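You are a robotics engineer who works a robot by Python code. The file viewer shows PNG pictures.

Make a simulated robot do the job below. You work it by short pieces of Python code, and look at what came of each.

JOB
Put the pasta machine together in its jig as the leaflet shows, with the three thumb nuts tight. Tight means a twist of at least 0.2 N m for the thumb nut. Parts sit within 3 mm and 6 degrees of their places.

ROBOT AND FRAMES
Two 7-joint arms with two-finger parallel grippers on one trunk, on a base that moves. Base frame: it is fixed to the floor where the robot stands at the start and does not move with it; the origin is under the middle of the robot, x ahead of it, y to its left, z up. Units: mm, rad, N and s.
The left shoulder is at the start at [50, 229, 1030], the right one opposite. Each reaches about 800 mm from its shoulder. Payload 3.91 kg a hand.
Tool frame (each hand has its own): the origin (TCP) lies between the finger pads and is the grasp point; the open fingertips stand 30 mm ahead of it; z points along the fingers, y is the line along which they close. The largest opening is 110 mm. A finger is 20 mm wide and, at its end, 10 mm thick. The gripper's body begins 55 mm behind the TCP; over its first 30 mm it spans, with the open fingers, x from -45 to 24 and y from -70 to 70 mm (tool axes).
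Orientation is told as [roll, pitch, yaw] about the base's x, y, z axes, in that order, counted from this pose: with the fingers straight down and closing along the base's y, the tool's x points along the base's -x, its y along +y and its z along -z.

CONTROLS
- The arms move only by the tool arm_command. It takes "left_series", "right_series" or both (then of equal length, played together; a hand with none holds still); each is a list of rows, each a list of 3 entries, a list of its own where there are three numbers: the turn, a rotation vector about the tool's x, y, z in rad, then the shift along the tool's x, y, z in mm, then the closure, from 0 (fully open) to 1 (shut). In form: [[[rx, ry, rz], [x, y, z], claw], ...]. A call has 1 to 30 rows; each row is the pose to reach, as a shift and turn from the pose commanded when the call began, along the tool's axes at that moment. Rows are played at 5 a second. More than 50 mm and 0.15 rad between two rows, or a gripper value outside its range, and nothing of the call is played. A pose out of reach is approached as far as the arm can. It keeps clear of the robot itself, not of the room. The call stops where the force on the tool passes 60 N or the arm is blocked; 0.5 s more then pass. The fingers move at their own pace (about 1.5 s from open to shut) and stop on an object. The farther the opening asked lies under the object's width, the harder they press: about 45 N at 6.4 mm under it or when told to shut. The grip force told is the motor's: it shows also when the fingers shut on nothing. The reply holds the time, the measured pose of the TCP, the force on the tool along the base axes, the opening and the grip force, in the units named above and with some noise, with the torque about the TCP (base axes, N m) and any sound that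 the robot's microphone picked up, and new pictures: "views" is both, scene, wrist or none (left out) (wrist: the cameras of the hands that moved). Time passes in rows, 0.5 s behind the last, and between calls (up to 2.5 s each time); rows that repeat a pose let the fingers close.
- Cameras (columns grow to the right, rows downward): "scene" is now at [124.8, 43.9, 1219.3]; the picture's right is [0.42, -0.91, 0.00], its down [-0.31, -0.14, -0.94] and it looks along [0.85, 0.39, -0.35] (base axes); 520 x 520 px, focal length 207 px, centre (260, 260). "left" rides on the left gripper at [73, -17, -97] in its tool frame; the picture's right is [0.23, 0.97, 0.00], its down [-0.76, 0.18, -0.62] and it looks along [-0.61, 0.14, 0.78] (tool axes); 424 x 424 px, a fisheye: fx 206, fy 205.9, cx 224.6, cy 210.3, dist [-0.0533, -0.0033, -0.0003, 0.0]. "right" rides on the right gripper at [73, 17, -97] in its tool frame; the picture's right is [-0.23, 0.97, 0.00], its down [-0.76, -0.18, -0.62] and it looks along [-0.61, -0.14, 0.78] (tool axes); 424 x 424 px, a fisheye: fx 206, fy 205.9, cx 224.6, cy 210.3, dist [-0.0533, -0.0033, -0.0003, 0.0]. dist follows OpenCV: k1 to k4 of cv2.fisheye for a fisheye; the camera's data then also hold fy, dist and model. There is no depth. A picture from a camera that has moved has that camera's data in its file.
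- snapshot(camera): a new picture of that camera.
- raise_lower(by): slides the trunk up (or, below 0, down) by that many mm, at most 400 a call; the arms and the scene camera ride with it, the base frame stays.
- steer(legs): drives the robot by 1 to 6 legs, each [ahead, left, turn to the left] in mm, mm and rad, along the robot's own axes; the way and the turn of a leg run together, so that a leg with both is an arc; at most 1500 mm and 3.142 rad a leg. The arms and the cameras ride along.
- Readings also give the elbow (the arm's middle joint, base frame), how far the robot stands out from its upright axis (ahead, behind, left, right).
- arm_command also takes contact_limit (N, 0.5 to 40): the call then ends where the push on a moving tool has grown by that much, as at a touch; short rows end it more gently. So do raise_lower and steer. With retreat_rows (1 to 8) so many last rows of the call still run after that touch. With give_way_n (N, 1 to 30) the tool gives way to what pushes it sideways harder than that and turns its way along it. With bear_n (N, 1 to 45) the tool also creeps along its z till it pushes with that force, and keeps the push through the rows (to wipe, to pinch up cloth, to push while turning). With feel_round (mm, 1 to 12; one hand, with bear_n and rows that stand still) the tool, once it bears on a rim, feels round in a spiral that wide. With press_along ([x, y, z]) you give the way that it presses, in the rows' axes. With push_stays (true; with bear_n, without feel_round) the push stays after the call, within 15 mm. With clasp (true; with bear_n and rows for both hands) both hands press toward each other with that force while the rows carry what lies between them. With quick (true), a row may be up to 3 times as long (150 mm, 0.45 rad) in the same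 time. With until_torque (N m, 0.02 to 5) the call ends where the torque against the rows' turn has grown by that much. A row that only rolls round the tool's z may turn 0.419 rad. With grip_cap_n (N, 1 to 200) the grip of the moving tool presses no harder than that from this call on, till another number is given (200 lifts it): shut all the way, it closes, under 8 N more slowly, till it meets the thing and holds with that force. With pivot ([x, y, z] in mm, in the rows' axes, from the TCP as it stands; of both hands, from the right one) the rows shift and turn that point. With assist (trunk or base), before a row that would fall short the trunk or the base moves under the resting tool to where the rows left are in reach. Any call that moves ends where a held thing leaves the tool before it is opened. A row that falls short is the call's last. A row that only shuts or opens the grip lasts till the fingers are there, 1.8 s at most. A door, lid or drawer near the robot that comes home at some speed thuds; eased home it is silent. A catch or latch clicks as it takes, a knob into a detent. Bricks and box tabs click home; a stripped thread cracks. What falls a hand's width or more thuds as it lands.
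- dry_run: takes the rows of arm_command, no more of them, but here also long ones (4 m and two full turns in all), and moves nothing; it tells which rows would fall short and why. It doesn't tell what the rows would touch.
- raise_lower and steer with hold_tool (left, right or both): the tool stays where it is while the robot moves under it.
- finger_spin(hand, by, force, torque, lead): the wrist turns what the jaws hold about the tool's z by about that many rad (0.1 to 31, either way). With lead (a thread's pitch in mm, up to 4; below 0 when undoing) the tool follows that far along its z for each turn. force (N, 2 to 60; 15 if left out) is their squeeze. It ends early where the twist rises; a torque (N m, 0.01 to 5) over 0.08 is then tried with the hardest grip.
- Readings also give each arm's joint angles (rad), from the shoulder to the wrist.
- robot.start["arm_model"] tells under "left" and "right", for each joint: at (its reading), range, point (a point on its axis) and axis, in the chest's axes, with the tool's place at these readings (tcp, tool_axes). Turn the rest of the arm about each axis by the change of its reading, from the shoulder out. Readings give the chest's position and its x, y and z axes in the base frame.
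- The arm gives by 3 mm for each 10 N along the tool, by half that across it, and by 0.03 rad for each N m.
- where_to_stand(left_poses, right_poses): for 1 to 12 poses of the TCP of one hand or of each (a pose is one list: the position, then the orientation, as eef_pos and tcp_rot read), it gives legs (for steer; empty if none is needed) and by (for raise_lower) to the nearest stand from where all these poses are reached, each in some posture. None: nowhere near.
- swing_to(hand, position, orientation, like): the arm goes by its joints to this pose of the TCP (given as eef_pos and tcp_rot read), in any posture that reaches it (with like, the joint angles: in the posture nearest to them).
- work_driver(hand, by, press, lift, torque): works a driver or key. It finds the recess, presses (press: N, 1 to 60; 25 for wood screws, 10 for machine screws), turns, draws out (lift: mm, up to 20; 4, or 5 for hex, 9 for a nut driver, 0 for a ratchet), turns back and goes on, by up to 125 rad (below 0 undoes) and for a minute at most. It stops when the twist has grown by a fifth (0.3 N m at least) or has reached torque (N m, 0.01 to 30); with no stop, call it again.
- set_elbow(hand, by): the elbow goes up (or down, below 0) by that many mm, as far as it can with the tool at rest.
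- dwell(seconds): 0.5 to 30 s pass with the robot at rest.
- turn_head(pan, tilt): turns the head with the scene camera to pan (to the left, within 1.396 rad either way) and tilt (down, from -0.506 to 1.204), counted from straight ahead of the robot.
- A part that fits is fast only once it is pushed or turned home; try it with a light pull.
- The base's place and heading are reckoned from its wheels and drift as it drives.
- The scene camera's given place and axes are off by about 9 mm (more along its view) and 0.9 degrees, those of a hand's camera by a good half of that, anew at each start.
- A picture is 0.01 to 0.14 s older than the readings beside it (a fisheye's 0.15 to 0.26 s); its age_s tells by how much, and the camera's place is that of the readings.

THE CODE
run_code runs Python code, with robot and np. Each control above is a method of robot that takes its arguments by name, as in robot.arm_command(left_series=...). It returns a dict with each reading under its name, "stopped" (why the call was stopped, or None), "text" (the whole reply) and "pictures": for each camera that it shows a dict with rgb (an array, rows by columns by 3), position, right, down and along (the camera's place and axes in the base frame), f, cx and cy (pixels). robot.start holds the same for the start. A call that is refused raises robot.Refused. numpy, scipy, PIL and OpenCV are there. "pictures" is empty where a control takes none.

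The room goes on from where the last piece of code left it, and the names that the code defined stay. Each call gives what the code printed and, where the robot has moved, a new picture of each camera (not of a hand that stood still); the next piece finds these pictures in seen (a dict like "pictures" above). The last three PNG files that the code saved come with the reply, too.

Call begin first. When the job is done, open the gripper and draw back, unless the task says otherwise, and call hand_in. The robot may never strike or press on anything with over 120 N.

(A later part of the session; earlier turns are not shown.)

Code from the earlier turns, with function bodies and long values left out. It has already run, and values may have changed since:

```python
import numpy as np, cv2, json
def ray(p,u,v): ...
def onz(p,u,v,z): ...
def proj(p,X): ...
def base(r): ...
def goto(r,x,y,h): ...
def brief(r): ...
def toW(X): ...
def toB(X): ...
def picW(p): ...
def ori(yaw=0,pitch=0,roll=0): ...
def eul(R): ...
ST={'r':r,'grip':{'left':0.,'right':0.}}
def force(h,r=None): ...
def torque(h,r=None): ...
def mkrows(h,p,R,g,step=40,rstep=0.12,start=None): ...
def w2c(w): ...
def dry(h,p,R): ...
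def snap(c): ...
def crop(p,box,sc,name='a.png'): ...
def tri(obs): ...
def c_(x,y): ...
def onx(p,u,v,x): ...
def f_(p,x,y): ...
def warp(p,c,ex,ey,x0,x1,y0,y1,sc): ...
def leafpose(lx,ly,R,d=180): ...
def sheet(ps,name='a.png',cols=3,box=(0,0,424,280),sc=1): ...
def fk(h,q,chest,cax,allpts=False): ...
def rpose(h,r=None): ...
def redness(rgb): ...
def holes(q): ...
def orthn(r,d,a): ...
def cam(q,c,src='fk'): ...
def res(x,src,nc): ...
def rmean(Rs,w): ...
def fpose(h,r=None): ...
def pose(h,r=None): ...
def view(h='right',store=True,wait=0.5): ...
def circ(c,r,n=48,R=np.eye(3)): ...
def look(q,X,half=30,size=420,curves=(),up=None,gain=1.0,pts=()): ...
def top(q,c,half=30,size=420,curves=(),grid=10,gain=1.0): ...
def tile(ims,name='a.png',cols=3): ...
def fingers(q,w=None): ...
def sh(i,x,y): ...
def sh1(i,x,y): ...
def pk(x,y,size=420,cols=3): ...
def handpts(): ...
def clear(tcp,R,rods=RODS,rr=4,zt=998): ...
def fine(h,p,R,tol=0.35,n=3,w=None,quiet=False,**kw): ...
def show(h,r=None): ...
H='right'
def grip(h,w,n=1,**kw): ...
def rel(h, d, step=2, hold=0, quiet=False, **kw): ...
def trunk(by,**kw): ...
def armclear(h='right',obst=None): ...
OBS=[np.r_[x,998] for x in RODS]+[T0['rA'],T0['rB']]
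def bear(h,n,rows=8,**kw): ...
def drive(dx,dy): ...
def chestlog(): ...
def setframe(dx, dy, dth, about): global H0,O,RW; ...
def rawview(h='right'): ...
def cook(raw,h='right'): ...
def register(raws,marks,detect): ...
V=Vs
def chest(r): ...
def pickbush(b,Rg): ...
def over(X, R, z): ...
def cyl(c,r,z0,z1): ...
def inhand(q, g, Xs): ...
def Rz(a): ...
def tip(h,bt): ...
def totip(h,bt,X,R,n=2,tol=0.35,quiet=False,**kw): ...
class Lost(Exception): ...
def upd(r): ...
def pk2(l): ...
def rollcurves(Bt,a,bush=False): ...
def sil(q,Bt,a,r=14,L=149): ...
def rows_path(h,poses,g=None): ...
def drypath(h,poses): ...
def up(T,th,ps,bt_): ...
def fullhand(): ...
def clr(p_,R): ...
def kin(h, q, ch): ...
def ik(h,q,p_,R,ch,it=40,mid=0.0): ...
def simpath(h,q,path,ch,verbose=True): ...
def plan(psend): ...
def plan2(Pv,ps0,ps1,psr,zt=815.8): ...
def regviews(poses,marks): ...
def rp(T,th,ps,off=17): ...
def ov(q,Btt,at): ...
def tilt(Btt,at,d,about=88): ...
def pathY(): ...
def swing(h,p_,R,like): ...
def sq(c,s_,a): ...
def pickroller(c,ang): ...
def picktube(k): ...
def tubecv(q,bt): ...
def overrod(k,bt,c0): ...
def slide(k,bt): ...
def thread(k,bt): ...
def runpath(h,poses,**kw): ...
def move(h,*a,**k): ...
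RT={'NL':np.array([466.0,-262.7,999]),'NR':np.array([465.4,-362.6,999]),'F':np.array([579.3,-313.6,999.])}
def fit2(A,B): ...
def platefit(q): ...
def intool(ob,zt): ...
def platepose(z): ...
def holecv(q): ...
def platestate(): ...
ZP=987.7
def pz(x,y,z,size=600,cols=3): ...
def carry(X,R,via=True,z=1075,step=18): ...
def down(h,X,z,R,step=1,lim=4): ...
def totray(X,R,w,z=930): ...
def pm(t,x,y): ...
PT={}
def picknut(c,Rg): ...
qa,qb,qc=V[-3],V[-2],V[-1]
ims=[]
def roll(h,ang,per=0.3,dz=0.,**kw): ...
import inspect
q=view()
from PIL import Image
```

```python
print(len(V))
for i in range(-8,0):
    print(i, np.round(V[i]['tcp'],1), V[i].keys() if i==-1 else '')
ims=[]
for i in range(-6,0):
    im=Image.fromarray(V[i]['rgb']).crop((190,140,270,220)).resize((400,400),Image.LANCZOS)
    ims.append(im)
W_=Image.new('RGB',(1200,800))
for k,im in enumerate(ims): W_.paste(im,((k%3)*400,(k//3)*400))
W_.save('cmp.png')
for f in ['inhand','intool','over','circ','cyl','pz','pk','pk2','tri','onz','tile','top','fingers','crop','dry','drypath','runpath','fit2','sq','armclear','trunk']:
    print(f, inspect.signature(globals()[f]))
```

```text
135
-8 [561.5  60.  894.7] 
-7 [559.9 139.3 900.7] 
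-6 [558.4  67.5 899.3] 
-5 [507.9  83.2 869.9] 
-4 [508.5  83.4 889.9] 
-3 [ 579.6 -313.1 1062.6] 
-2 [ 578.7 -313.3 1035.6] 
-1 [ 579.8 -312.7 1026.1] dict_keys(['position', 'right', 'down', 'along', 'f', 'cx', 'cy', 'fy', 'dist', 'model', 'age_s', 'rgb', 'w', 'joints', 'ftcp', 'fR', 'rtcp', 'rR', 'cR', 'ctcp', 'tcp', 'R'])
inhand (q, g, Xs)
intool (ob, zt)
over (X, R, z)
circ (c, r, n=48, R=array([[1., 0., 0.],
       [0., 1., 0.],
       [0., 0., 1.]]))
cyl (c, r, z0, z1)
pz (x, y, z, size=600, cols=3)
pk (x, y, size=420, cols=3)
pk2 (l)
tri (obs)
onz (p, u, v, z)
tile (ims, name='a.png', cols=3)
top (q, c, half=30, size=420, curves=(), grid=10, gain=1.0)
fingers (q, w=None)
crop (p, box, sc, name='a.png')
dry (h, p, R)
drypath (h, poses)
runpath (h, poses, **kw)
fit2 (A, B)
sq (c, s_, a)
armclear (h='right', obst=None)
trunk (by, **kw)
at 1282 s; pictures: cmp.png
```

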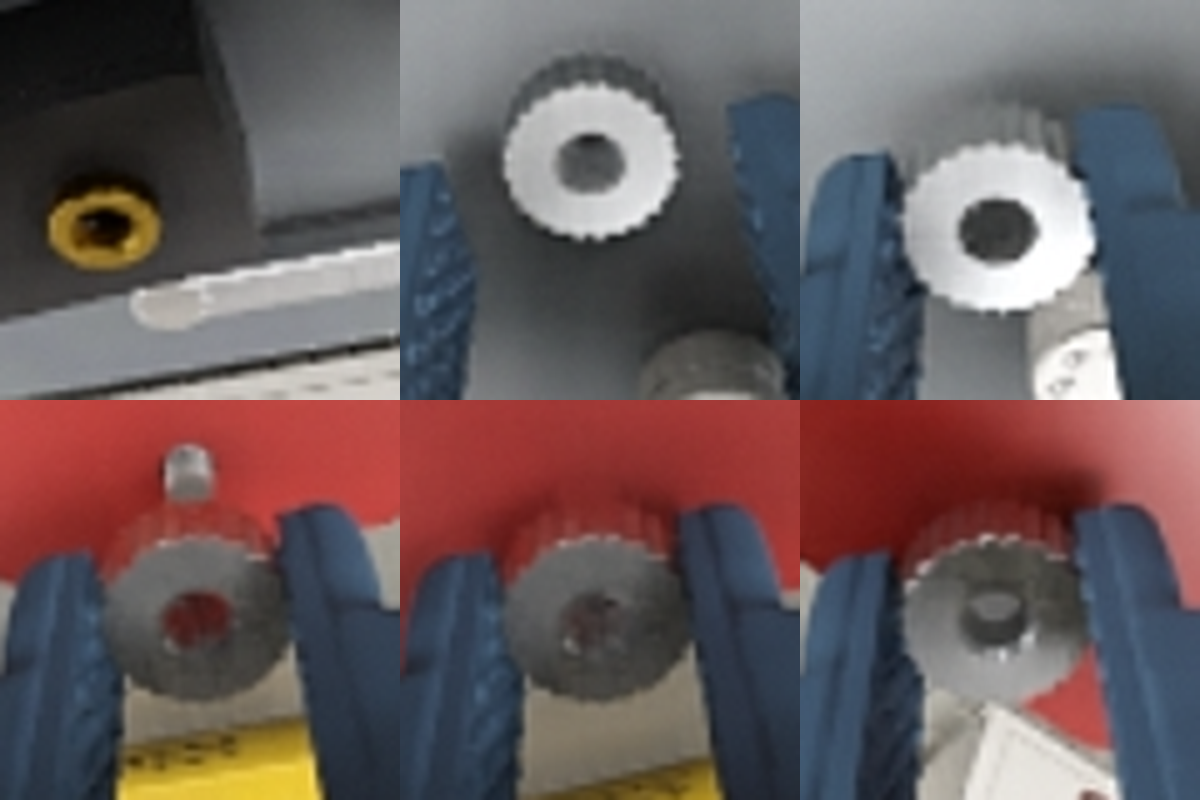

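```python
r=robot.finger_spin(hand='right',by=20,force=15,torque=0.3,lead=1.25)
print(r['text'])
try:
    upd(r)
except Exception as e: print('upd',e)
show(H)
```

```text
clock: 1362.0
left_eef_pos: [644.3, 62.8, 1090.8]
left_tcp_rot: [-0.002, 0.001, 2.213]
left_contact_force: [-0.5, 0.8, -0.6]
left_mean force: [-0.34, 0.12, 0.07]
left_torque: [-0.03, 0.04, -0.02]
left_grip_width: 110.1
left_gripper_force: 0.0
left_joint angles: [0.058, 2.019, 0.314, 2.1, 2.145, -1.641, 0.607]
left_elbow: [666.9, -235.9, 1247.8]
right_eef_pos: [1107.0, 698.2, 1023.5]
right_tcp_rot: [0.006, -0.006, -0.835]
right_contact_force: [-0.2, 0.1, -0.1]
right_mean force: [-0.1, 0.01, -0.01]
right_torque: [-0.02, 0.01, 0.01]
right_grip_width: 37.0
right_gripper_force: 0.0
right_joint angles: [1.576, 0.853, -1.197, 1.119, -1.744, 1.918, 0.143]
right_elbow: [1315.3, 503.1, 1115.6]
trunk travel left (down, up): [-329.0, 174.0]
robot x, y, heading: [1113.0, 20.2, 2.209]
stands out: [650.0, 295.0, 579.0, 517.0]
chest position: [1113.2, 18.2, 1108.2]
chest axes: [[-0.5985, 0.8011, 0.0], [-0.8011, -0.5985, 0.0], [0.0, 0.0, 1.0]]
head pan, tilt: [-0.201, 0.698]
stops so far: 1
fingers rolled: 16.389
strokes: 9
stopped: the twist at the wrist rose to the torque asked for
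right p [ 580.1 -312.5 1022.7] rpy [ 0.006 -0.007 -3.056] F [ 0.2  0.1 -0.1] T [0.02 0.01 0.01] w 37.0 gf 0.0 stop the twist at the wrist rose to the torque asked for t 1362.0
    ['fingers rolled: 16.389', 'strokes: 9', 'stopped: the twist at the wrist rose to the torque asked for']
at 1362 s; pictures: scene, right
```

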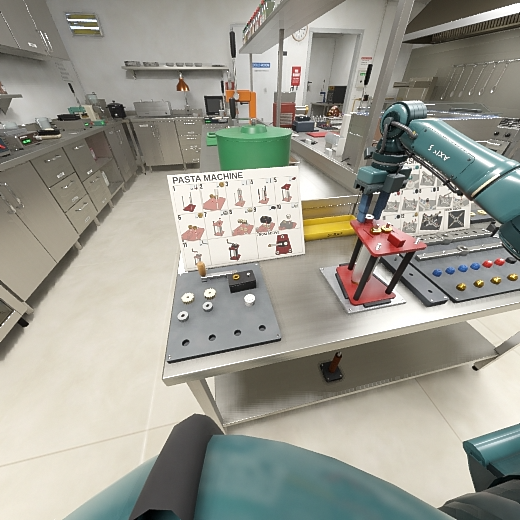

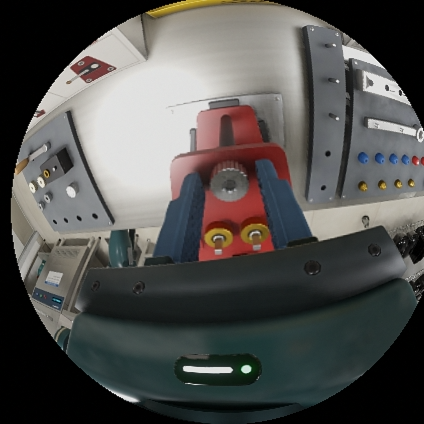

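```python
def tighttest(maxT=0.3,n=8,da=0.015):
    r=grip(H,0,3,grip_cap_n=45)
    out=[]
    r=robot.dwell(seconds=0.5); upd(r)
    T0=np.array(r['right_torque']); 
    print('w',r['right_grip_width'],'gf',r['right_gripper_force'],'T0',T0,'F',r['right_contact_force'])
    y0=r['right_tcp_rot'][2]
    for i in range(n):
        r=robot.arm_command(right_series=[[[0,0,da],[0,0,0],1.0]]*2); upd(r)
        T=np.array(r['right_torque'])
        print(i,'dyaw',round(r['right_tcp_rot'][2]-y0,4),'T',T,'F',r['right_mean force'] if 'right_mean force' in r else r['right_contact_force'])
        if T[2]>maxT: break
    return r
r=tighttest()
```

```text
right p [ 580.1 -312.5 1022.7] rpy [ 0.006 -0.007 -3.056] F [-0.5  0.1 -0.6] T [ 0.01 -0.04 -0.01] w 23.0 gf 45.1 stop None t 1363.0
w 23.0 gf 44.9 T0 [0.   0.   0.03] F [-1.1, 0.7, 1.3]
0 dyaw -0.006 T [-0.02 -0.03  0.19] F [0.6, 0.3, -0.8]
1 dyaw -0.017 T [ 0.01 -0.03  0.3 ] F [0.3, -0.1, 0.7]
2 dyaw -0.037 T [-0.09 -0.02  0.14] F [-0.2, 0.2, 0.9]
3 dyaw -0.054 T [0.01 0.   0.28] F [-0.6, 3.0, 1.8]
4 dyaw -0.063 T [ 0.04 -0.01  0.34] F [0.5, 0.3, 0.0]
at 1366 s; pictures: scene, right
```

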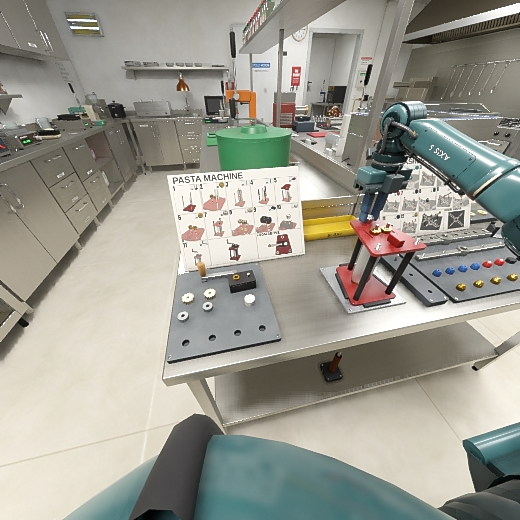

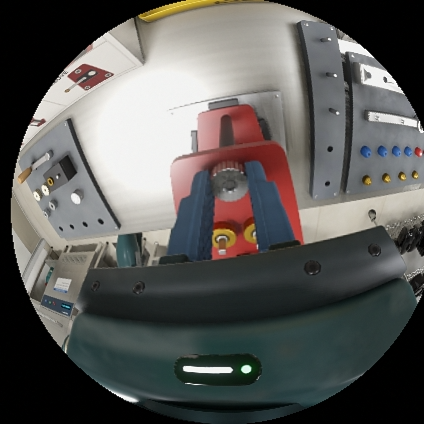

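```python
grip(H,45,3)
p,R=pose(H)
move(H,[p[0],p[1],1075],R)
q=view()
LK=[]
ims=[look(q,[579.3,-313.6,995],40,500,curves=[circ([579.3,-313.6,1002.7],12.7)])]
tile(ims,'a.png',1)
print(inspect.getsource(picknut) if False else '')
import dis
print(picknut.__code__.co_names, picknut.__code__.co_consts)
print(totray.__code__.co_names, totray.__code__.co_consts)
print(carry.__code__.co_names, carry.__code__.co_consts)
```

```text
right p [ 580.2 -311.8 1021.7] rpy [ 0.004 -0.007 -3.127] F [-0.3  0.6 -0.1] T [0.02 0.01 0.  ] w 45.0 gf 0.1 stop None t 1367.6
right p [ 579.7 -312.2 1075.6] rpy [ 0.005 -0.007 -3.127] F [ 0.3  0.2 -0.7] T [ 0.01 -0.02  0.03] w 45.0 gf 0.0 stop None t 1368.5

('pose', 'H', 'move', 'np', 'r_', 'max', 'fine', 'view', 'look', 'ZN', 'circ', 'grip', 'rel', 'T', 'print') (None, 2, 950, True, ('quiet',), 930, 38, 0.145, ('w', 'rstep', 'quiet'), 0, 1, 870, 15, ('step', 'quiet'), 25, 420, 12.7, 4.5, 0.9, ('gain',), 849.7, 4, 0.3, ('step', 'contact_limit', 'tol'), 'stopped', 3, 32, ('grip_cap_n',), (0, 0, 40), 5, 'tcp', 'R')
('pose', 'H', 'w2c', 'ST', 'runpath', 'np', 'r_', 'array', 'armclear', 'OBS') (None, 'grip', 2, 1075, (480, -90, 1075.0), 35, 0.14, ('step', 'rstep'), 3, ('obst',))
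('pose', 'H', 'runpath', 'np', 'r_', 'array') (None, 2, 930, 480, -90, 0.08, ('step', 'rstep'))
at 1369 s; pictures: scene, right, a.png
```

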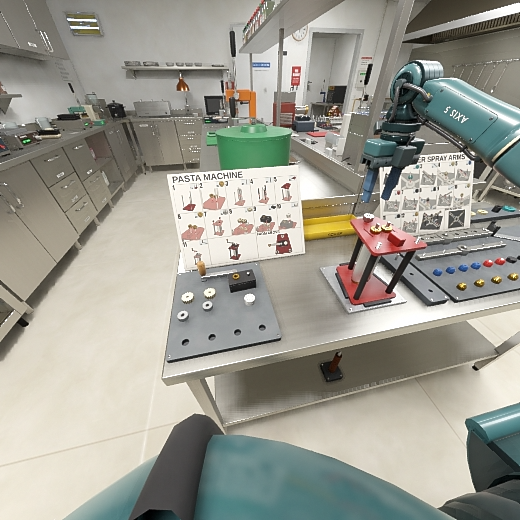

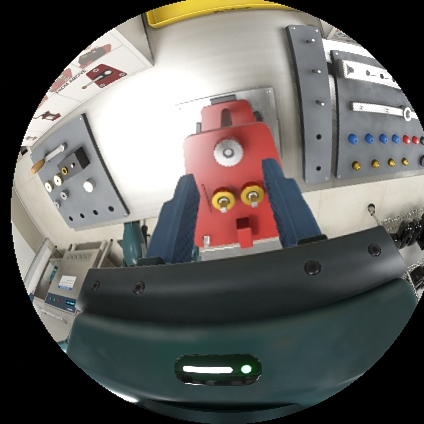

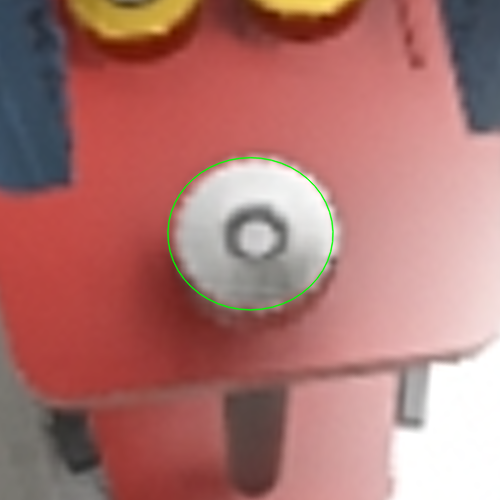

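```python
p,R=pose(H)
move(H,[560,-313,1075],ori(-1.6),rstep=0.14,quiet=True)
move(H,[540,-313,1075],ori(-0.1),rstep=0.14,quiet=True)
LK=[];ims=[]
qs=[]
for k in ['NL','NR']:
    X=np.r_[RT[k][:2],999.5]
    Rv=ori(-0.1)
    move(H,over(X,Rv,1060),Rv)
    q=view();qs.append(q)
    ims.append(look(q,X,20,420,curves=[circ(X,4.0),circ([X[0],X[1],ZP],4.5)],gain=0.9))
for q in qs:
    X=np.array([526.1,-313.5,1011])
    ims.append(look(q,X,40,420,curves=[circ([526.1,-298.5,997.2],12),circ([526.1,-328.4,997.2],12)],gain=0.9))
tile(ims,'a.png',2)
```

```text
right p [ 532.1 -280.4 1059.1] rpy [ 0.001 -0.002 -0.102] F [0.5 0.4 1. ] T [-0.02 -0.04  0.03] w 45.0 gf 0.1 stop None t 1374.8
right p [ 531.9 -382.4 1061.6] rpy [-0.002  0.001 -0.101] F [-0.4  1.6  0.9] T [-0.03 -0.02  0.01] w 45.0 gf 0.0 stop None t 1376.3
at 1377 s; pictures: scene, right, a.png
```

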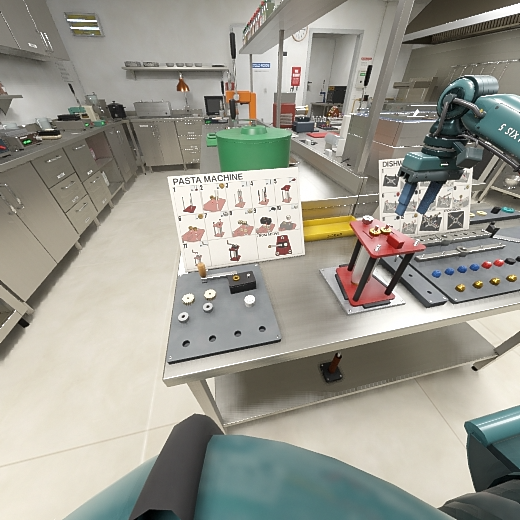

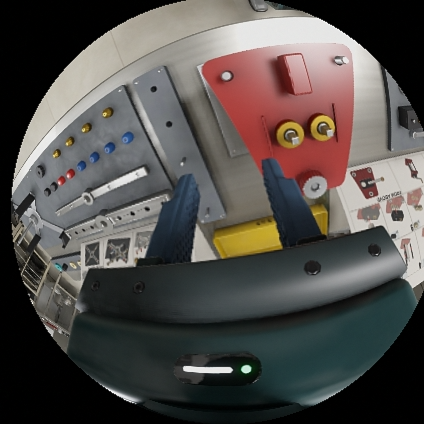

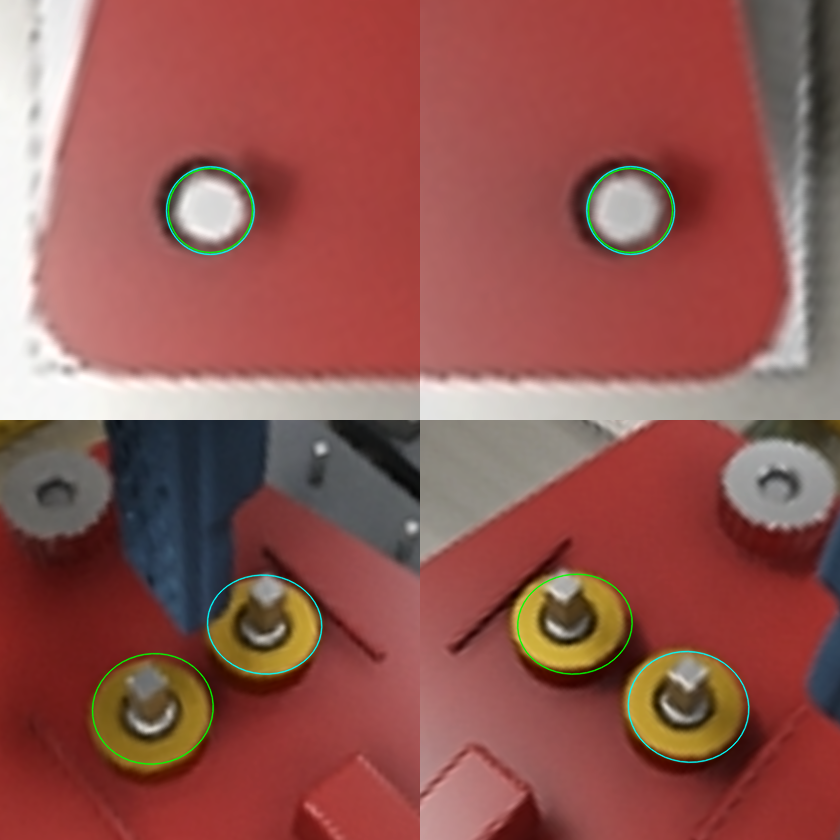

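```python
p,R=pose(H)
move(H,[p[0],p[1],1075],R,quiet=True)
print(PT)
c=np.array(PT['n2'])
totray(c,ori(0.0),38)
show(H)
move(H,[c[0],c[1],880],ori(0),step=15)
q=view()
LK=[]
ims=[look(q,c,25,500,curves=[circ(c,12.7),circ(c,4.5)],gain=0.9)]
tile(ims,'a.png',1)
```

```text
{'n1': array([507.83482125,  82.73845446, 830.92080671]), 'n2': array([519.78883031, 134.18586594, 830.87200131]), 'n3': array([501.37471585, 194.61127701, 829.96275361]), 'g1': array([565.62527654, 127.46744184, 828.28781763]), 'g2': array([562.42259476, 186.40622164, 828.61561748]), 'knob': array([518.1523001 ,  23.64304691, 833.5956634 ]), 'sock': array([584.89979848,  49.81757579, 855.0776933 ]), 'stud': array([586.95942838,  13.86697803, 857.75900173]), 'hub': array([634.938988  ,  50.75245104, 830.7475881 ]), 'htop': array([633.96663249, 142.93620762, 881.15936731]), 'cnl': array([561.18940816,  70.51704902, 848.21365164]), 'cfl': array([605.86637587,  72.57742464, 848.99328039]), 'cnlb': array([561.17120601,  70.95576135, 816.67757059]), 'cnrb': array([566.11371711,  -3.71876425, 816.30627746])}
right p [518.7 135.5 929. ] rpy [ 0.     0.006 -0.001] F [-0.1  0.3  0.3] T [ 0.   -0.03 -0.02] w 38.2 gf 0.0 stop None t 1381.6
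elbow [ 393. -137. 1134.] wrist [ 519.  136. 1120.] dist [198, 273, 290]
right p [518.7 135.5 929. ] rpy [ 0.     0.006 -0.001] F [-0.1  0.3  0.3] T [ 0.   -0.03 -0.02] w 38.2 gf 0.0 stop None t 1381.6
right p [519.6 133.1 879.4] rpy [ 0.002 -0.005 -0.003] F [ 0.2 -0.2  0.1] T [-0.03  0.01  0.01] w 38.2 gf 0.1 stop None t 1382.9
at 1383 s; pictures: scene, right, a.png
```

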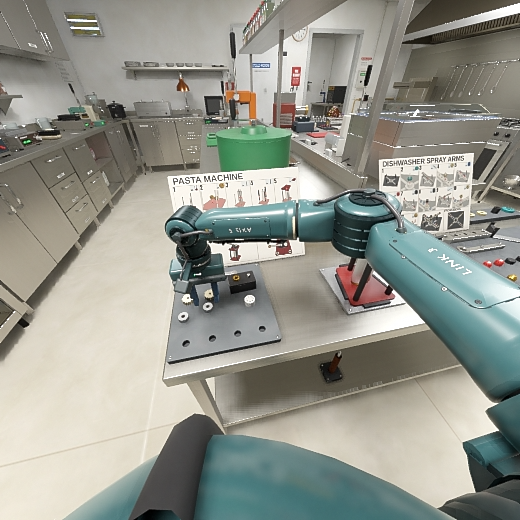

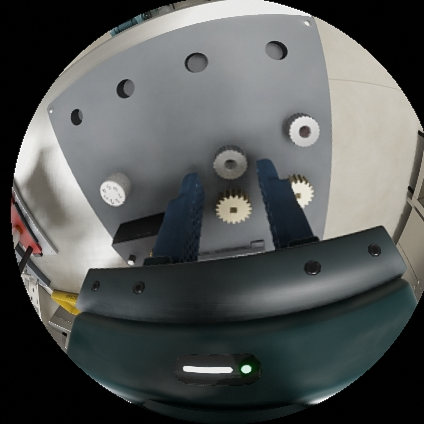

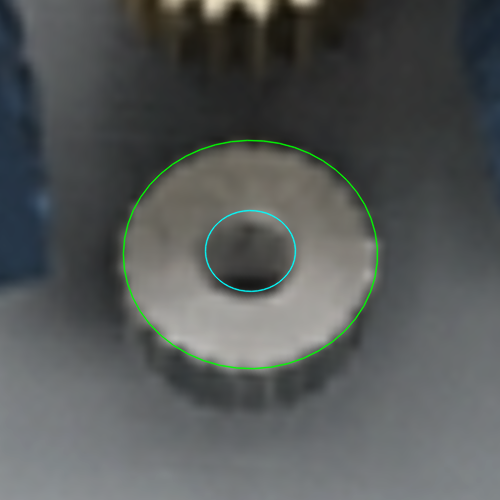

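```python
LK=[]
nt,ims=picknut(c,ori(0.0))
print(nt)
tile(ims,'a.png',2)
show(H)
```

```text
right p [519.1 135.1 849.9] rpy [ 0.002 -0.003  0.002] F [ 0.7  1.2 -0.7] T [-0.01 -0.06 -0.02] w 38.2 gf 0.0 stop None t 1392.4
right p [519.7 134.8 849.9] rpy [-0.002  0.003 -0.   ] F [-0.1 -0.2  0.4] T [0.01 0.   0.  ] w 24.7 gf 26.3 stop None t 1393.8
[-0.12504626 -0.57971347 19.15544008]
[-0.12504626  0.         19.15544008]
right p [519.5 134.2 891.4] rpy [-0.001  0.004  0.   ] F [ 1.3 -0.4  0.1] T [0.02 0.02 0.  ] w 24.7 gf 26.8 stop None t 1396.4
at 1396 s; pictures: scene, right, a.png
```

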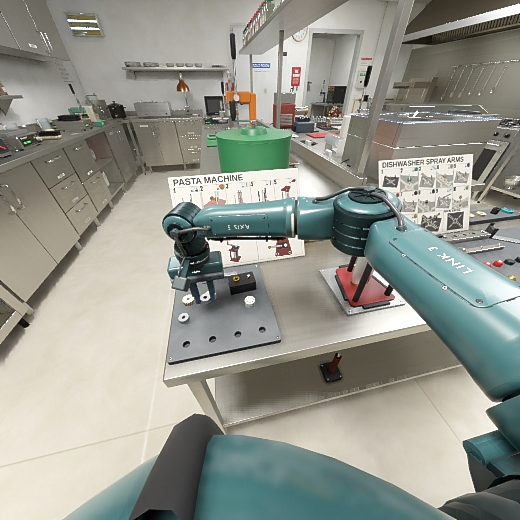

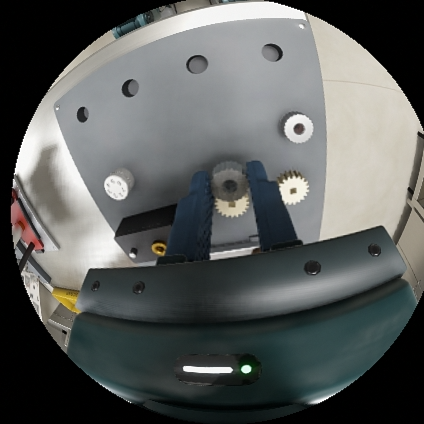

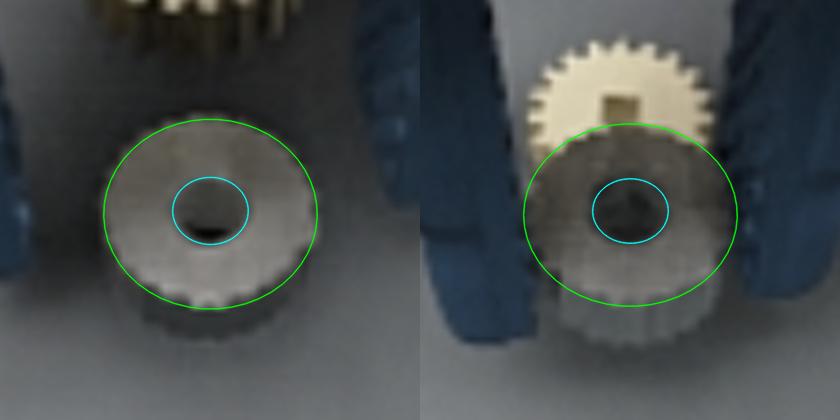

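```python
X=np.r_[RT['NR'][:2],999.5]
Rn=ori(-0.1)
carry(X,Rn,z=1075)
show(H)
move(H,[X[0],X[1],1058],Rn,step=6)
q=view()
def nutview(q,nt,X):
    cN=q['tcp']+q['R']@nt
    return [look(q,cN,25,420,curves=[circ(cN,12.7),circ(cN,4.5),circ(cN-[0,0,15],12.7)],gain=1.1),look(q,X,25,420,curves=[circ(X,4.0)],gain=0.9)]
LK=[]
tile(nutview(q,nt,X),'a.png',2)
```

```text
right p [ 465.  -363.8 1077. ] rpy [ 0.007  0.003 -0.099] F [-0.2  0.4 -0.6] T [-0.03 -0.02  0.  ] w 24.7 gf 27.1 stop None t 1403.9
right p [ 465.  -363.8 1077. ] rpy [ 0.007  0.003 -0.099] F [-0.2  0.4 -0.6] T [-0.03 -0.02  0.  ] w 24.7 gf 27.1 stop None t 1403.9
right p [ 465.6 -361.8 1057.8] rpy [-0.005 -0.004 -0.098] F [ 1.  -0.   0.6] T [ 0.   -0.01  0.02] w 24.7 gf 26.9 stop None t 1405.2
at 1406 s; pictures: scene, right, a.png
```

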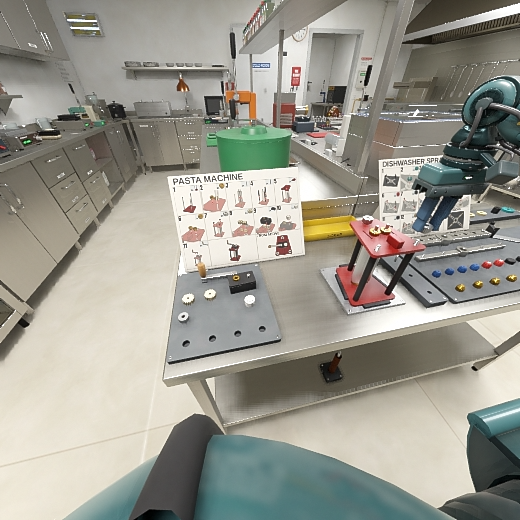

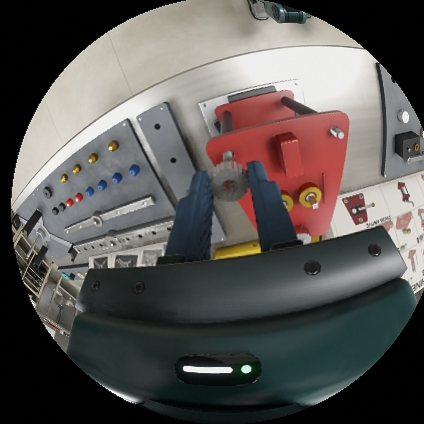

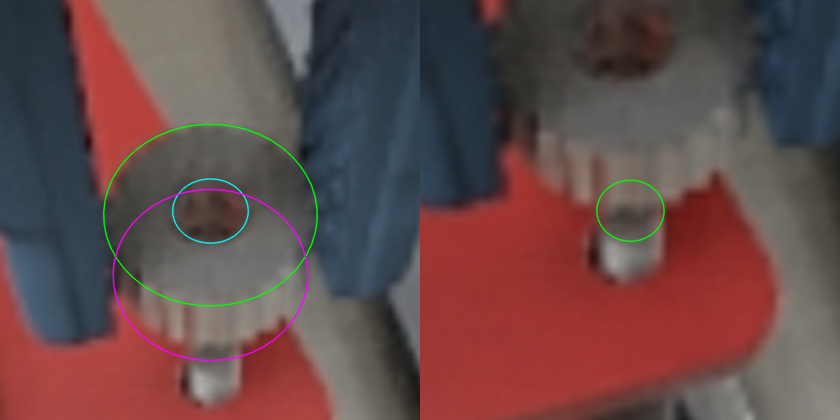

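```python
bt=nt+np.array([0,0,15.0])
totip(H,bt,X+[0,0,4],Rn,n=3,step=4)
print(tip(H,bt))
r=rel(H,[0,0,-7],step=1,contact_limit=4)
print(tip(H,bt))
q=view()
LK=[]
tile(nutview(q,nt,X),'a.png',2)
```

```text
right p [ 465.4 -362.8 1037.4] rpy [-0.003 -0.004 -0.101] F [ 0.2  0.6 -0.3] T [-0.02  0.03  0.01] w 24.7 gf 27.4 stop None t 1408.6
   tip [ 465.68 -362.95 1003.24]
[ 465.68486357 -362.94998626 1003.24128012]
right p [ 464.9 -362.1 1030.6] rpy [-0.004 -0.002 -0.099] F [-1.3  0.5 -0.2] T [-0.   -0.02 -0.02] w 24.7 gf 27.0 stop None t 1410.5
[ 465.04094819 -362.24480369  996.41668769]
at 1411 s; pictures: scene, right, a.png
```

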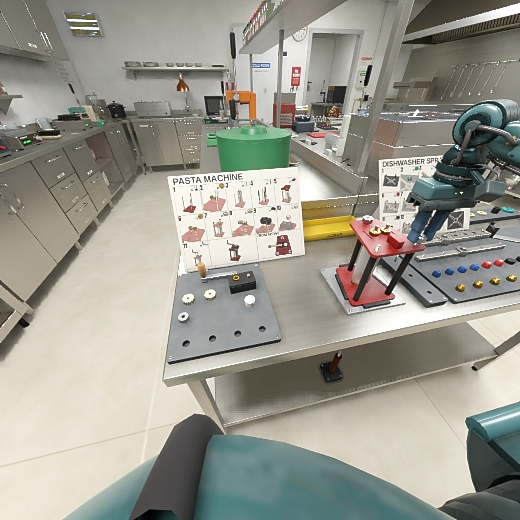

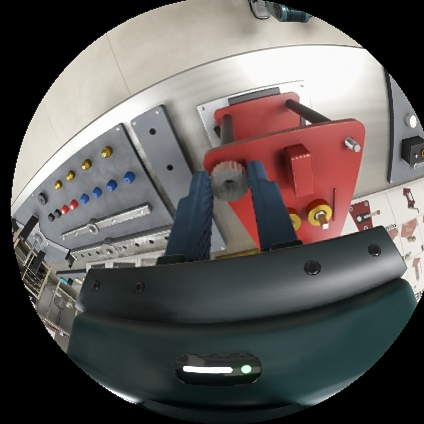

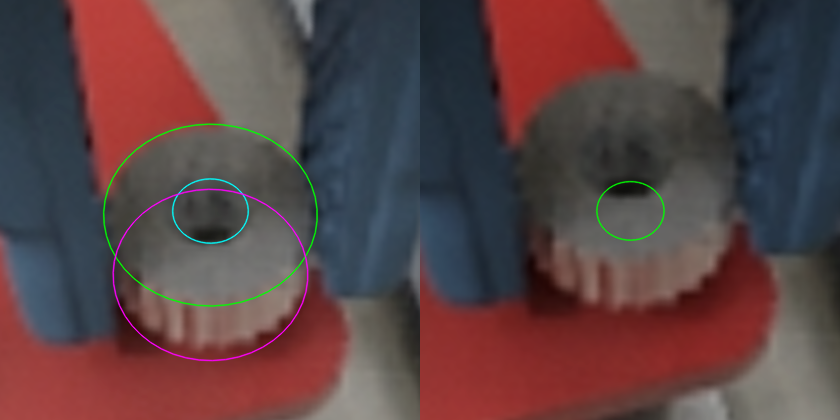

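```python
r=rel(H,[0,0,-7],step=1,contact_limit=4)
print(tip(H,bt))
r=bear(H,5,5)
print(tip(H,bt))
r=roll(H,5.0,bear_n=5,until_torque=0.15)
print(tip(H,bt))
q=view()
LK=[]
tile(nutview(q,nt,X),'a.png',2)
```

```text
right p [ 465.6 -362.3 1025.7] rpy [-0.004 -0.001 -0.1  ] F [ 0.3 -2.5  0.6] T [ 0.01  0.01 -0.03] w 24.7 gf 26.9 stop stopped in row 7 (right hand): the force on the tool changed by as much as was asked; the commanded pose now lies on the row's line, as far along as the tool got t 1412.8
    ["stopped in row 7 (right hand): the force on the tool changed by as much as was asked; the commanded pose now lies on the row's line, as far along as the tool got"]
[ 465.75239931 -362.50799191  991.51886888]
right p [ 465.9 -362.5 1026.3] rpy [-0.003 -0.004 -0.101] F [-0.7 -4.2  4.5] T [0.02 0.04 0.03] w 24.7 gf 26.6 stop None t 1414.0
[ 466.16063471 -362.61158964  992.16272469]
right p [ 465.6 -362.7 1025.3] rpy [-0.005 -0.001  1.181] F [-0.7 -2.6  3.6] T [-0.1   0.05  0.02] w 24.7 gf 26.7 stop None t 1417.9
[ 465.82455167 -362.57655577  991.15481628]
at 1418 s; pictures: scene, right, a.png
```

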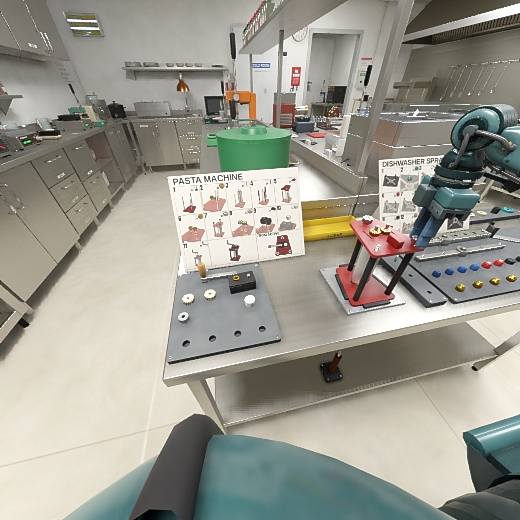

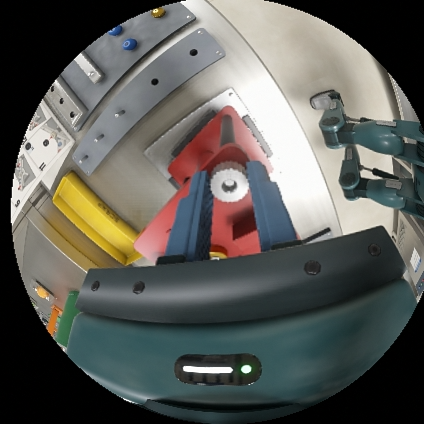

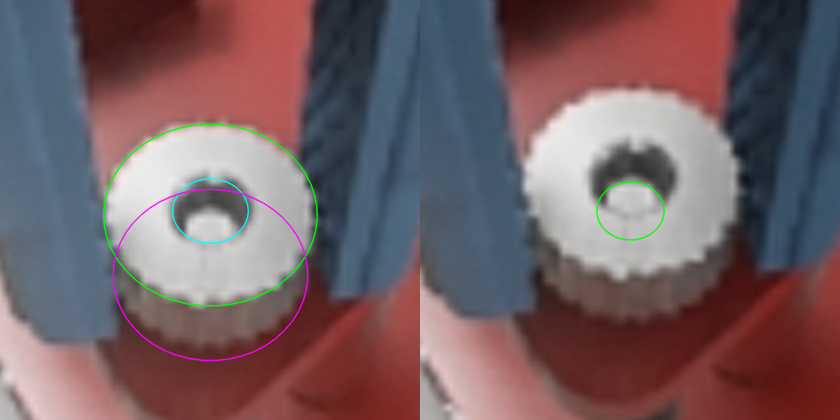

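```python
r=robot.finger_spin(hand='right',by=25,force=15,torque=0.3,lead=1.25)
upd(r); show(H,r)
print({k:r[k] for k in r if k in('fingers rolled','strokes','stopped')})
```

```text
right p [ 465.9 -362.7 1021.6] rpy [-0.005  0.011  0.384] F [ 0.7 -0.  -0.5] T [ 0.   -0.03 -0.01] w 39.4 gf 0.0 stop None t 1476.6
    ['fingers rolled: 12.915', 'strokes: 6']
{'stopped': None, 'fingers rolled': 12.915, 'strokes': 6}
at 1477 s; pictures: scene, right
```

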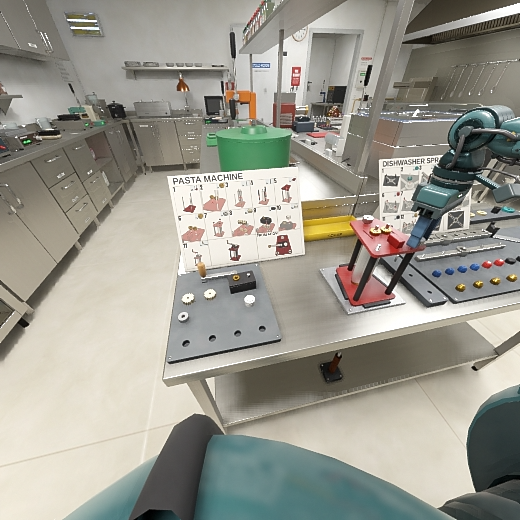

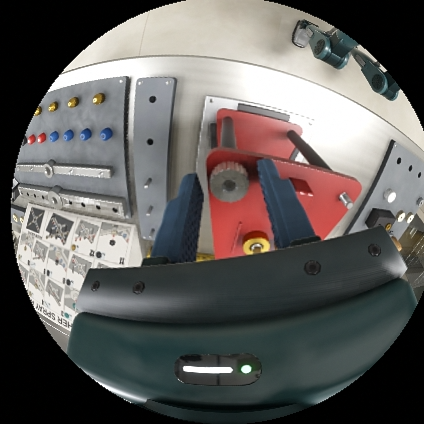

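```python
print(r['text'])
rel(H,[0,0,1.5],step=1.5)
r=robot.finger_spin(hand='right',by=15,force=15,torque=0.3,lead=1.25)
upd(r); show(H,r)
print({k:r[k] for k in r if k in('fingers rolled','strokes','stopped')})
```

```text
clock: 1476.6
left_eef_pos: [644.3, 62.8, 1090.8]
left_tcp_rot: [-0.002, 0.001, 2.213]
left_contact_force: [-0.4, 0.2, 0.1]
left_mean force: [-0.04, -0.1, 0.07]
left_torque: [0.01, 0.01, -0.04]
left_grip_width: 110.1
left_gripper_force: 0.1
left_joint angles: [0.054, 2.011, 0.314, 2.105, 2.136, -1.639, 0.613]
left_elbow: [673.7, -236.5, 1250.0]
right_eef_pos: [1216.3, 638.0, 1022.9]
right_tcp_rot: [-0.005, 0.012, 2.604]
right_contact_force: [-0.4, 0.6, -0.5]
right_mean force: [0.09, 0.13, 0.0]
right_torque: [0.02, 0.02, -0.01]
right_grip_width: 39.4
right_gripper_force: 0.0
right_joint angles: [2.468, 1.194, -2.409, 1.585, -1.285, 1.599, 3.012]
right_elbow: [1439.3, 436.8, 1199.3]
trunk travel left (down, up): [-331.0, 172.0]
robot x, y, heading: [1113.0, 20.2, 2.209]
stands out: [482.0, 295.0, 580.0, 576.0]
chest position: [1111.8, 18.4, 1111.3]
chest axes: [[-0.5985, 0.8011, 0.0], [-0.8011, -0.5985, 0.0], [0.0, 0.0, 1.0]]
head pan, tilt: [-0.201, 0.698]
stops so far: 1
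fingers rolled: 12.915
strokes: 6
right p [ 465.8 -362.  1023. ] rpy [-0.005  0.011  0.386] F [-0.2  0.7  0.1] T [-0.   -0.04 -0.01] w 23.6 gf 22.7 stop None t 1477.4
right p [ 465.6 -361.8 1022.4] rpy [0.001 0.003 1.762] F [ 0.4 -0.1  0.5] T [-0.02  0.    0.01] w 37.1 gf 0.0 stop the twist at the wrist rose to the torque asked for t 1521.0
    ['fingers rolled: 4.869', 'strokes: 5', 'stopped: the twist at the wrist rose to the torque asked for']
{'stopped': 'the twist at the wrist rose to the torque asked for', 'fingers rolled': 4.869, 'strokes': 5}
at 1521 s; pictures: scene, right
```

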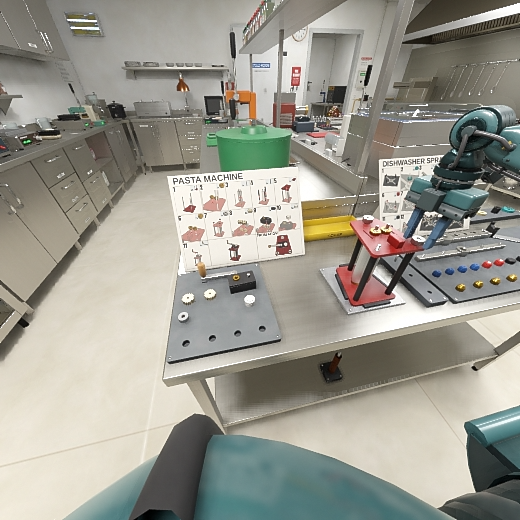

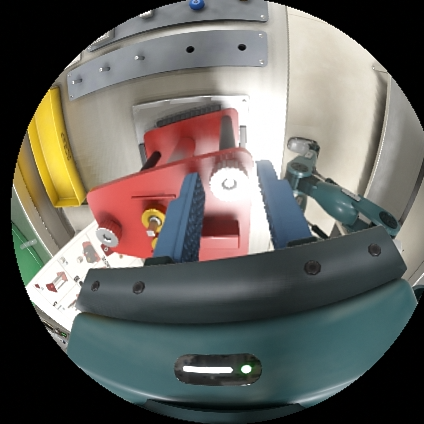

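```python
r=tighttest(maxT=0.3,n=10,da=0.012)
grip(H,45,3)
print(r['right_joint angles'])
```

```text
right p [ 465.6 -361.8 1022.4] rpy [0.001 0.003 1.762] F [-0.8 -0.1 -0.6] T [-0.02  0.    0.  ] w 23.3 gf 44.7 stop None t 1522.2
w 23.3 gf 45.0 T0 [ 0.    0.   -0.04] F [-0.5, 0.4, 0.0]
0 dyaw -0.002 T [-0.02  0.    0.16] F [0.1, -0.3, 0.2]
1 dyaw -0.013 T [-0.01  0.03  0.2 ] F [0.1, -0.4, 1.0]
2 dyaw -0.027 T [ 0.   -0.01  0.32] F [0.2, 1.5, -0.7]
right p [ 465.7 -361.8 1022.6] rpy [0.    0.003 1.725] F [0.2 0.2 0.3] T [ 0.01  0.   -0.01] w 45.2 gf 0.0 stop None t 1525.4
[1.777, 1.293, -1.504, 1.59, -1.51, 1.836, 1.705]
at 1525 s; pictures: scene, right
```

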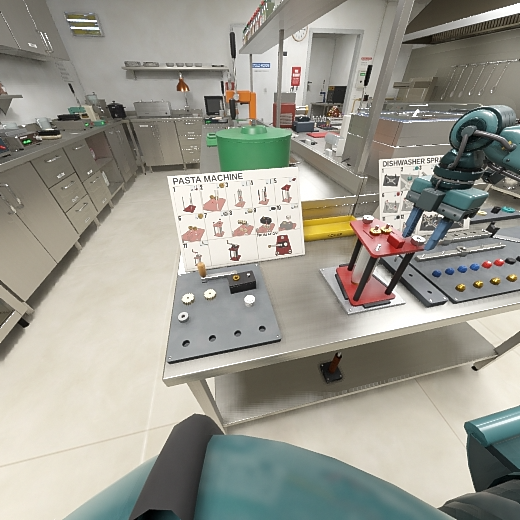

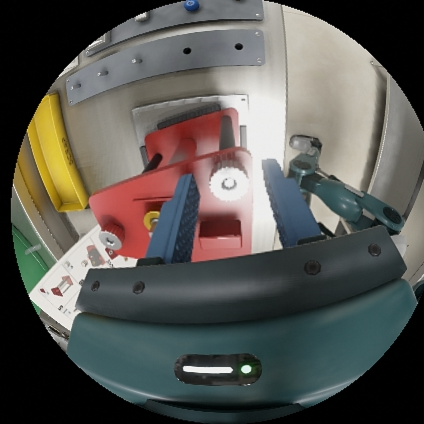

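```python
p,R=pose(H)
move(H,[p[0],p[1],1075],R,quiet=True)
move(H,[475,-340,1075],ori(-3.1),rstep=0.14,quiet=True)
move(H,[480,-320,1075],ori(-1.571),rstep=0.14)
c=np.array(PT['n3']); c[2]=830.8
totray(c,ori(-1.571),38)
move(H,[c[0],c[1],880],ori(-1.571),step=15)
q=view()
LK=[]
ims=[look(q,c,25,500,curves=[circ(c,12.7),circ(c,4.5)],gain=0.9)]
tile(ims,'a.png',1)
armclear(obst=OBS[:3])
```

```text
right p [ 480.8 -320.8 1076.1] rpy [-0.002  0.    -1.574] F [-0.2  0.6  0.1] T [-0.01 -0.04  0.01] w 45.2 gf 0.0 stop None t 1531.5
right p [500.5 196.3 930.4] rpy [-0.004 -0.002 -1.573] F [-0.   0.8 -0.2] T [-0.01  0.04 -0.01] w 38.2 gf 0.1 stop None t 1535.5
elbow [ 389.  -82. 1137.] wrist [ 501.  197. 1121.] dist [241, 323, 331]
right p [502.9 193.4 881.4] rpy [ 0.007  0.005 -1.574] F [-0.9  1.1  0. ] T [0.01 0.01 0.03] w 38.2 gf 0.0 stop None t 1536.7
elbow [ 390.  -84. 1112.] wrist [ 501.  193. 1072.] dist [225, 311, 318]
at 1537 s; pictures: scene, right, a.png
```

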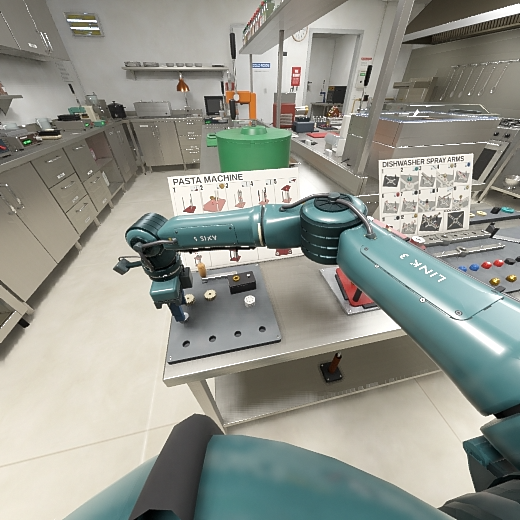

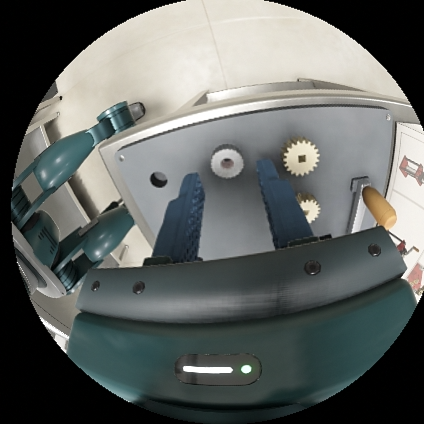

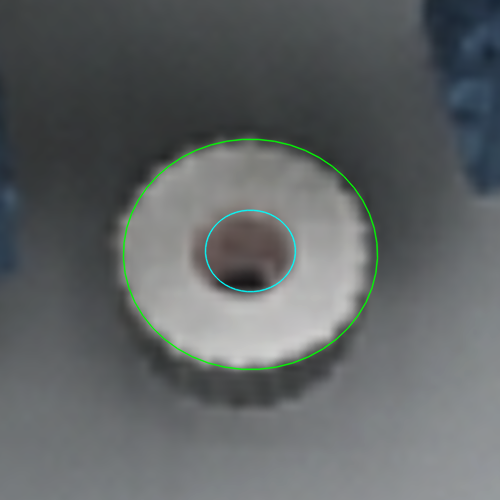

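```python
c3=np.array(pz(243,252,830.8,500,1)); print(c3)
LK=[]
nt,ims=picknut(c3,ori(-1.571))
print(nt)
X=np.r_[RT['NL'][:2],999.5]
Rn=ori(-0.3)
carry(X,Rn,z=1075)
move(H,[X[0],X[1],1062],Rn,step=6)
q=view()
tile(ims+nutview(q,nt,X),'a.png',2)
```

```text
[502.10382877 194.69210736 830.8       ]
right p [502.4 194.7 849.1] rpy [ 0.003 -0.004 -1.573] F [ 0.2  0.2 -0.3] T [ 0.02 -0.    0.01] w 38.2 gf 0.1 stop None t 1546.3
right p [502.4 194.7 849.1] rpy [ 0.003 -0.004 -1.573] F [0.  0.5 0.6] T [0.02 0.01 0.  ] w 24.8 gf 28.5 stop None t 1547.7
[ 0.05851837 -0.34988465 18.44308663]
[ 0.05851837  0.         18.44308663]
right p [ 466.3 -262.9 1075.2] rpy [-0.    -0.002 -0.301] F [ 0.9 -0.3 -0.7] T [ 0.05 -0.    0.  ] w 24.8 gf 28.5 stop None t 1557.3
right p [ 466.7 -261.4 1062.5] rpy [ 0.006  0.007 -0.299] F [ 0.1  0.7 -0.7] T [-0.01  0.06 -0.03] w 24.8 gf 28.2 stop None t 1558.3
at 1559 s; pictures: scene, right, a.png
```

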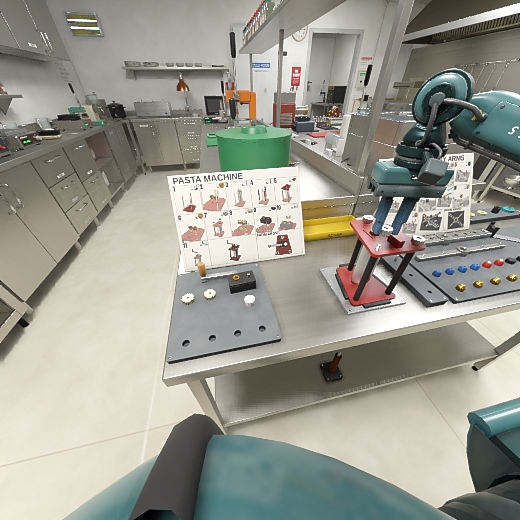

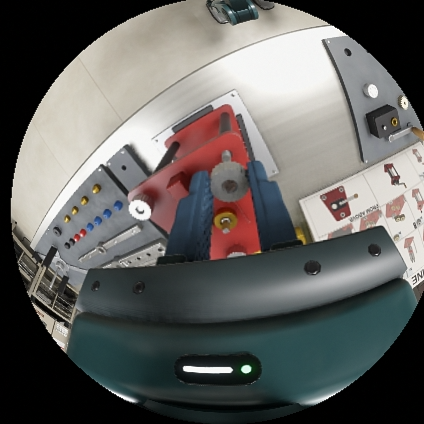

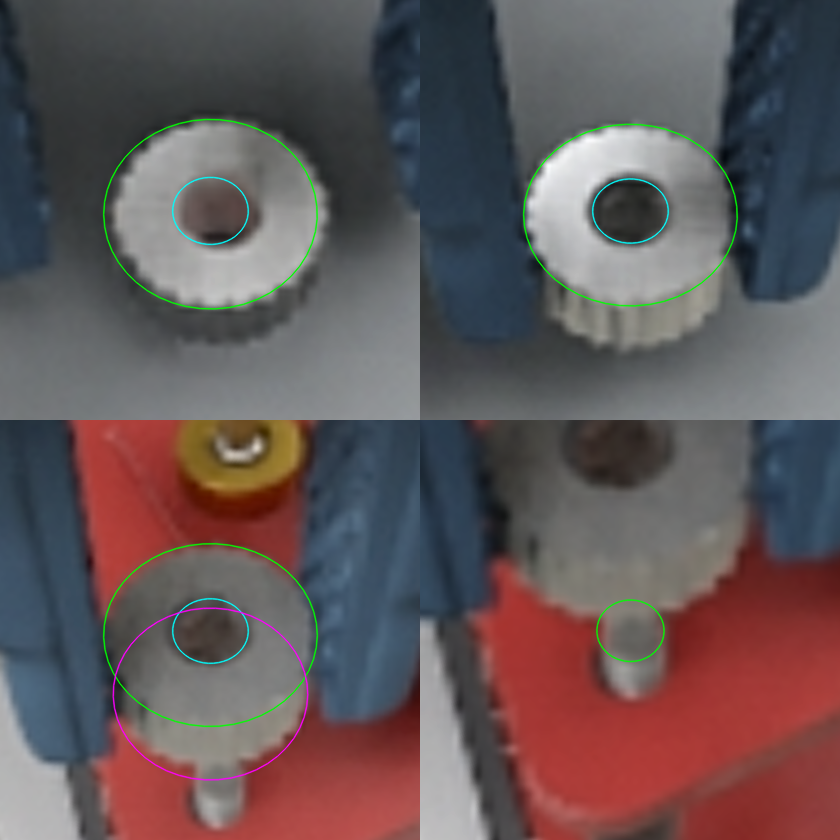

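```python
bt=nt+np.array([0,0,15.0])
totip(H,bt,X+[0,0,4],Rn,n=3,step=4)
r=rel(H,[0,0,-14],step=1,contact_limit=4)
print(tip(H,bt))
r=bear(H,5,5)
print(tip(H,bt))
if tip(H,bt)[2]<994:
    r=roll(H,5.0,bear_n=5,until_torque=0.15)
    print(tip(H,bt))
q=view()
LK=[]
tile(nutview(q,nt,X),'a.png',2)
```

```text
right p [ 466.1 -262.7 1036.8] rpy [-0.004 -0.002 -0.3  ] F [ 0.8 -0.7 -1.1] T [-0.01  0.02  0.02] w 24.8 gf 27.7 stop None t 1560.5
   tip [ 466.08 -262.87 1003.37]
right p [ 466.  -262.9 1025.3] rpy [-0.002 -0.001 -0.3  ] F [-0.1 -1.   0.1] T [-0.02  0.    0.02] w 24.8 gf 28.3 stop stopped in row 15 (right hand): the force on the tool changed by as much as was asked; the commanded pose now lies on the row's line, as far along as the tool got t 1564.2
    ["stopped in row 15 (right hand): the force on the tool changed by as much as was asked; the commanded pose now lies on the row's line, as far along as the tool got"]
[ 465.9230068  -262.92102279  991.87485606]
right p [ 466.1 -263.  1024.9] rpy [-0.003 -0.001 -0.301] F [ 0.3 -0.7  4.4] T [-0.03  0.01 -0.03] w 24.8 gf 28.5 stop None t 1565.3
[ 466.09075531 -263.09542418  991.42276935]
right p [ 466.  -262.3 1024.6] rpy [ 0.    -0.001  0.983] F [ 0.3 -0.4  5.2] T [0.01 0.08 0.04] w 24.8 gf 27.9 stop None t 1569.2
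[ 465.98980909 -262.35194258  991.16157742]
at 1570 s; pictures: scene, right, a.png
```

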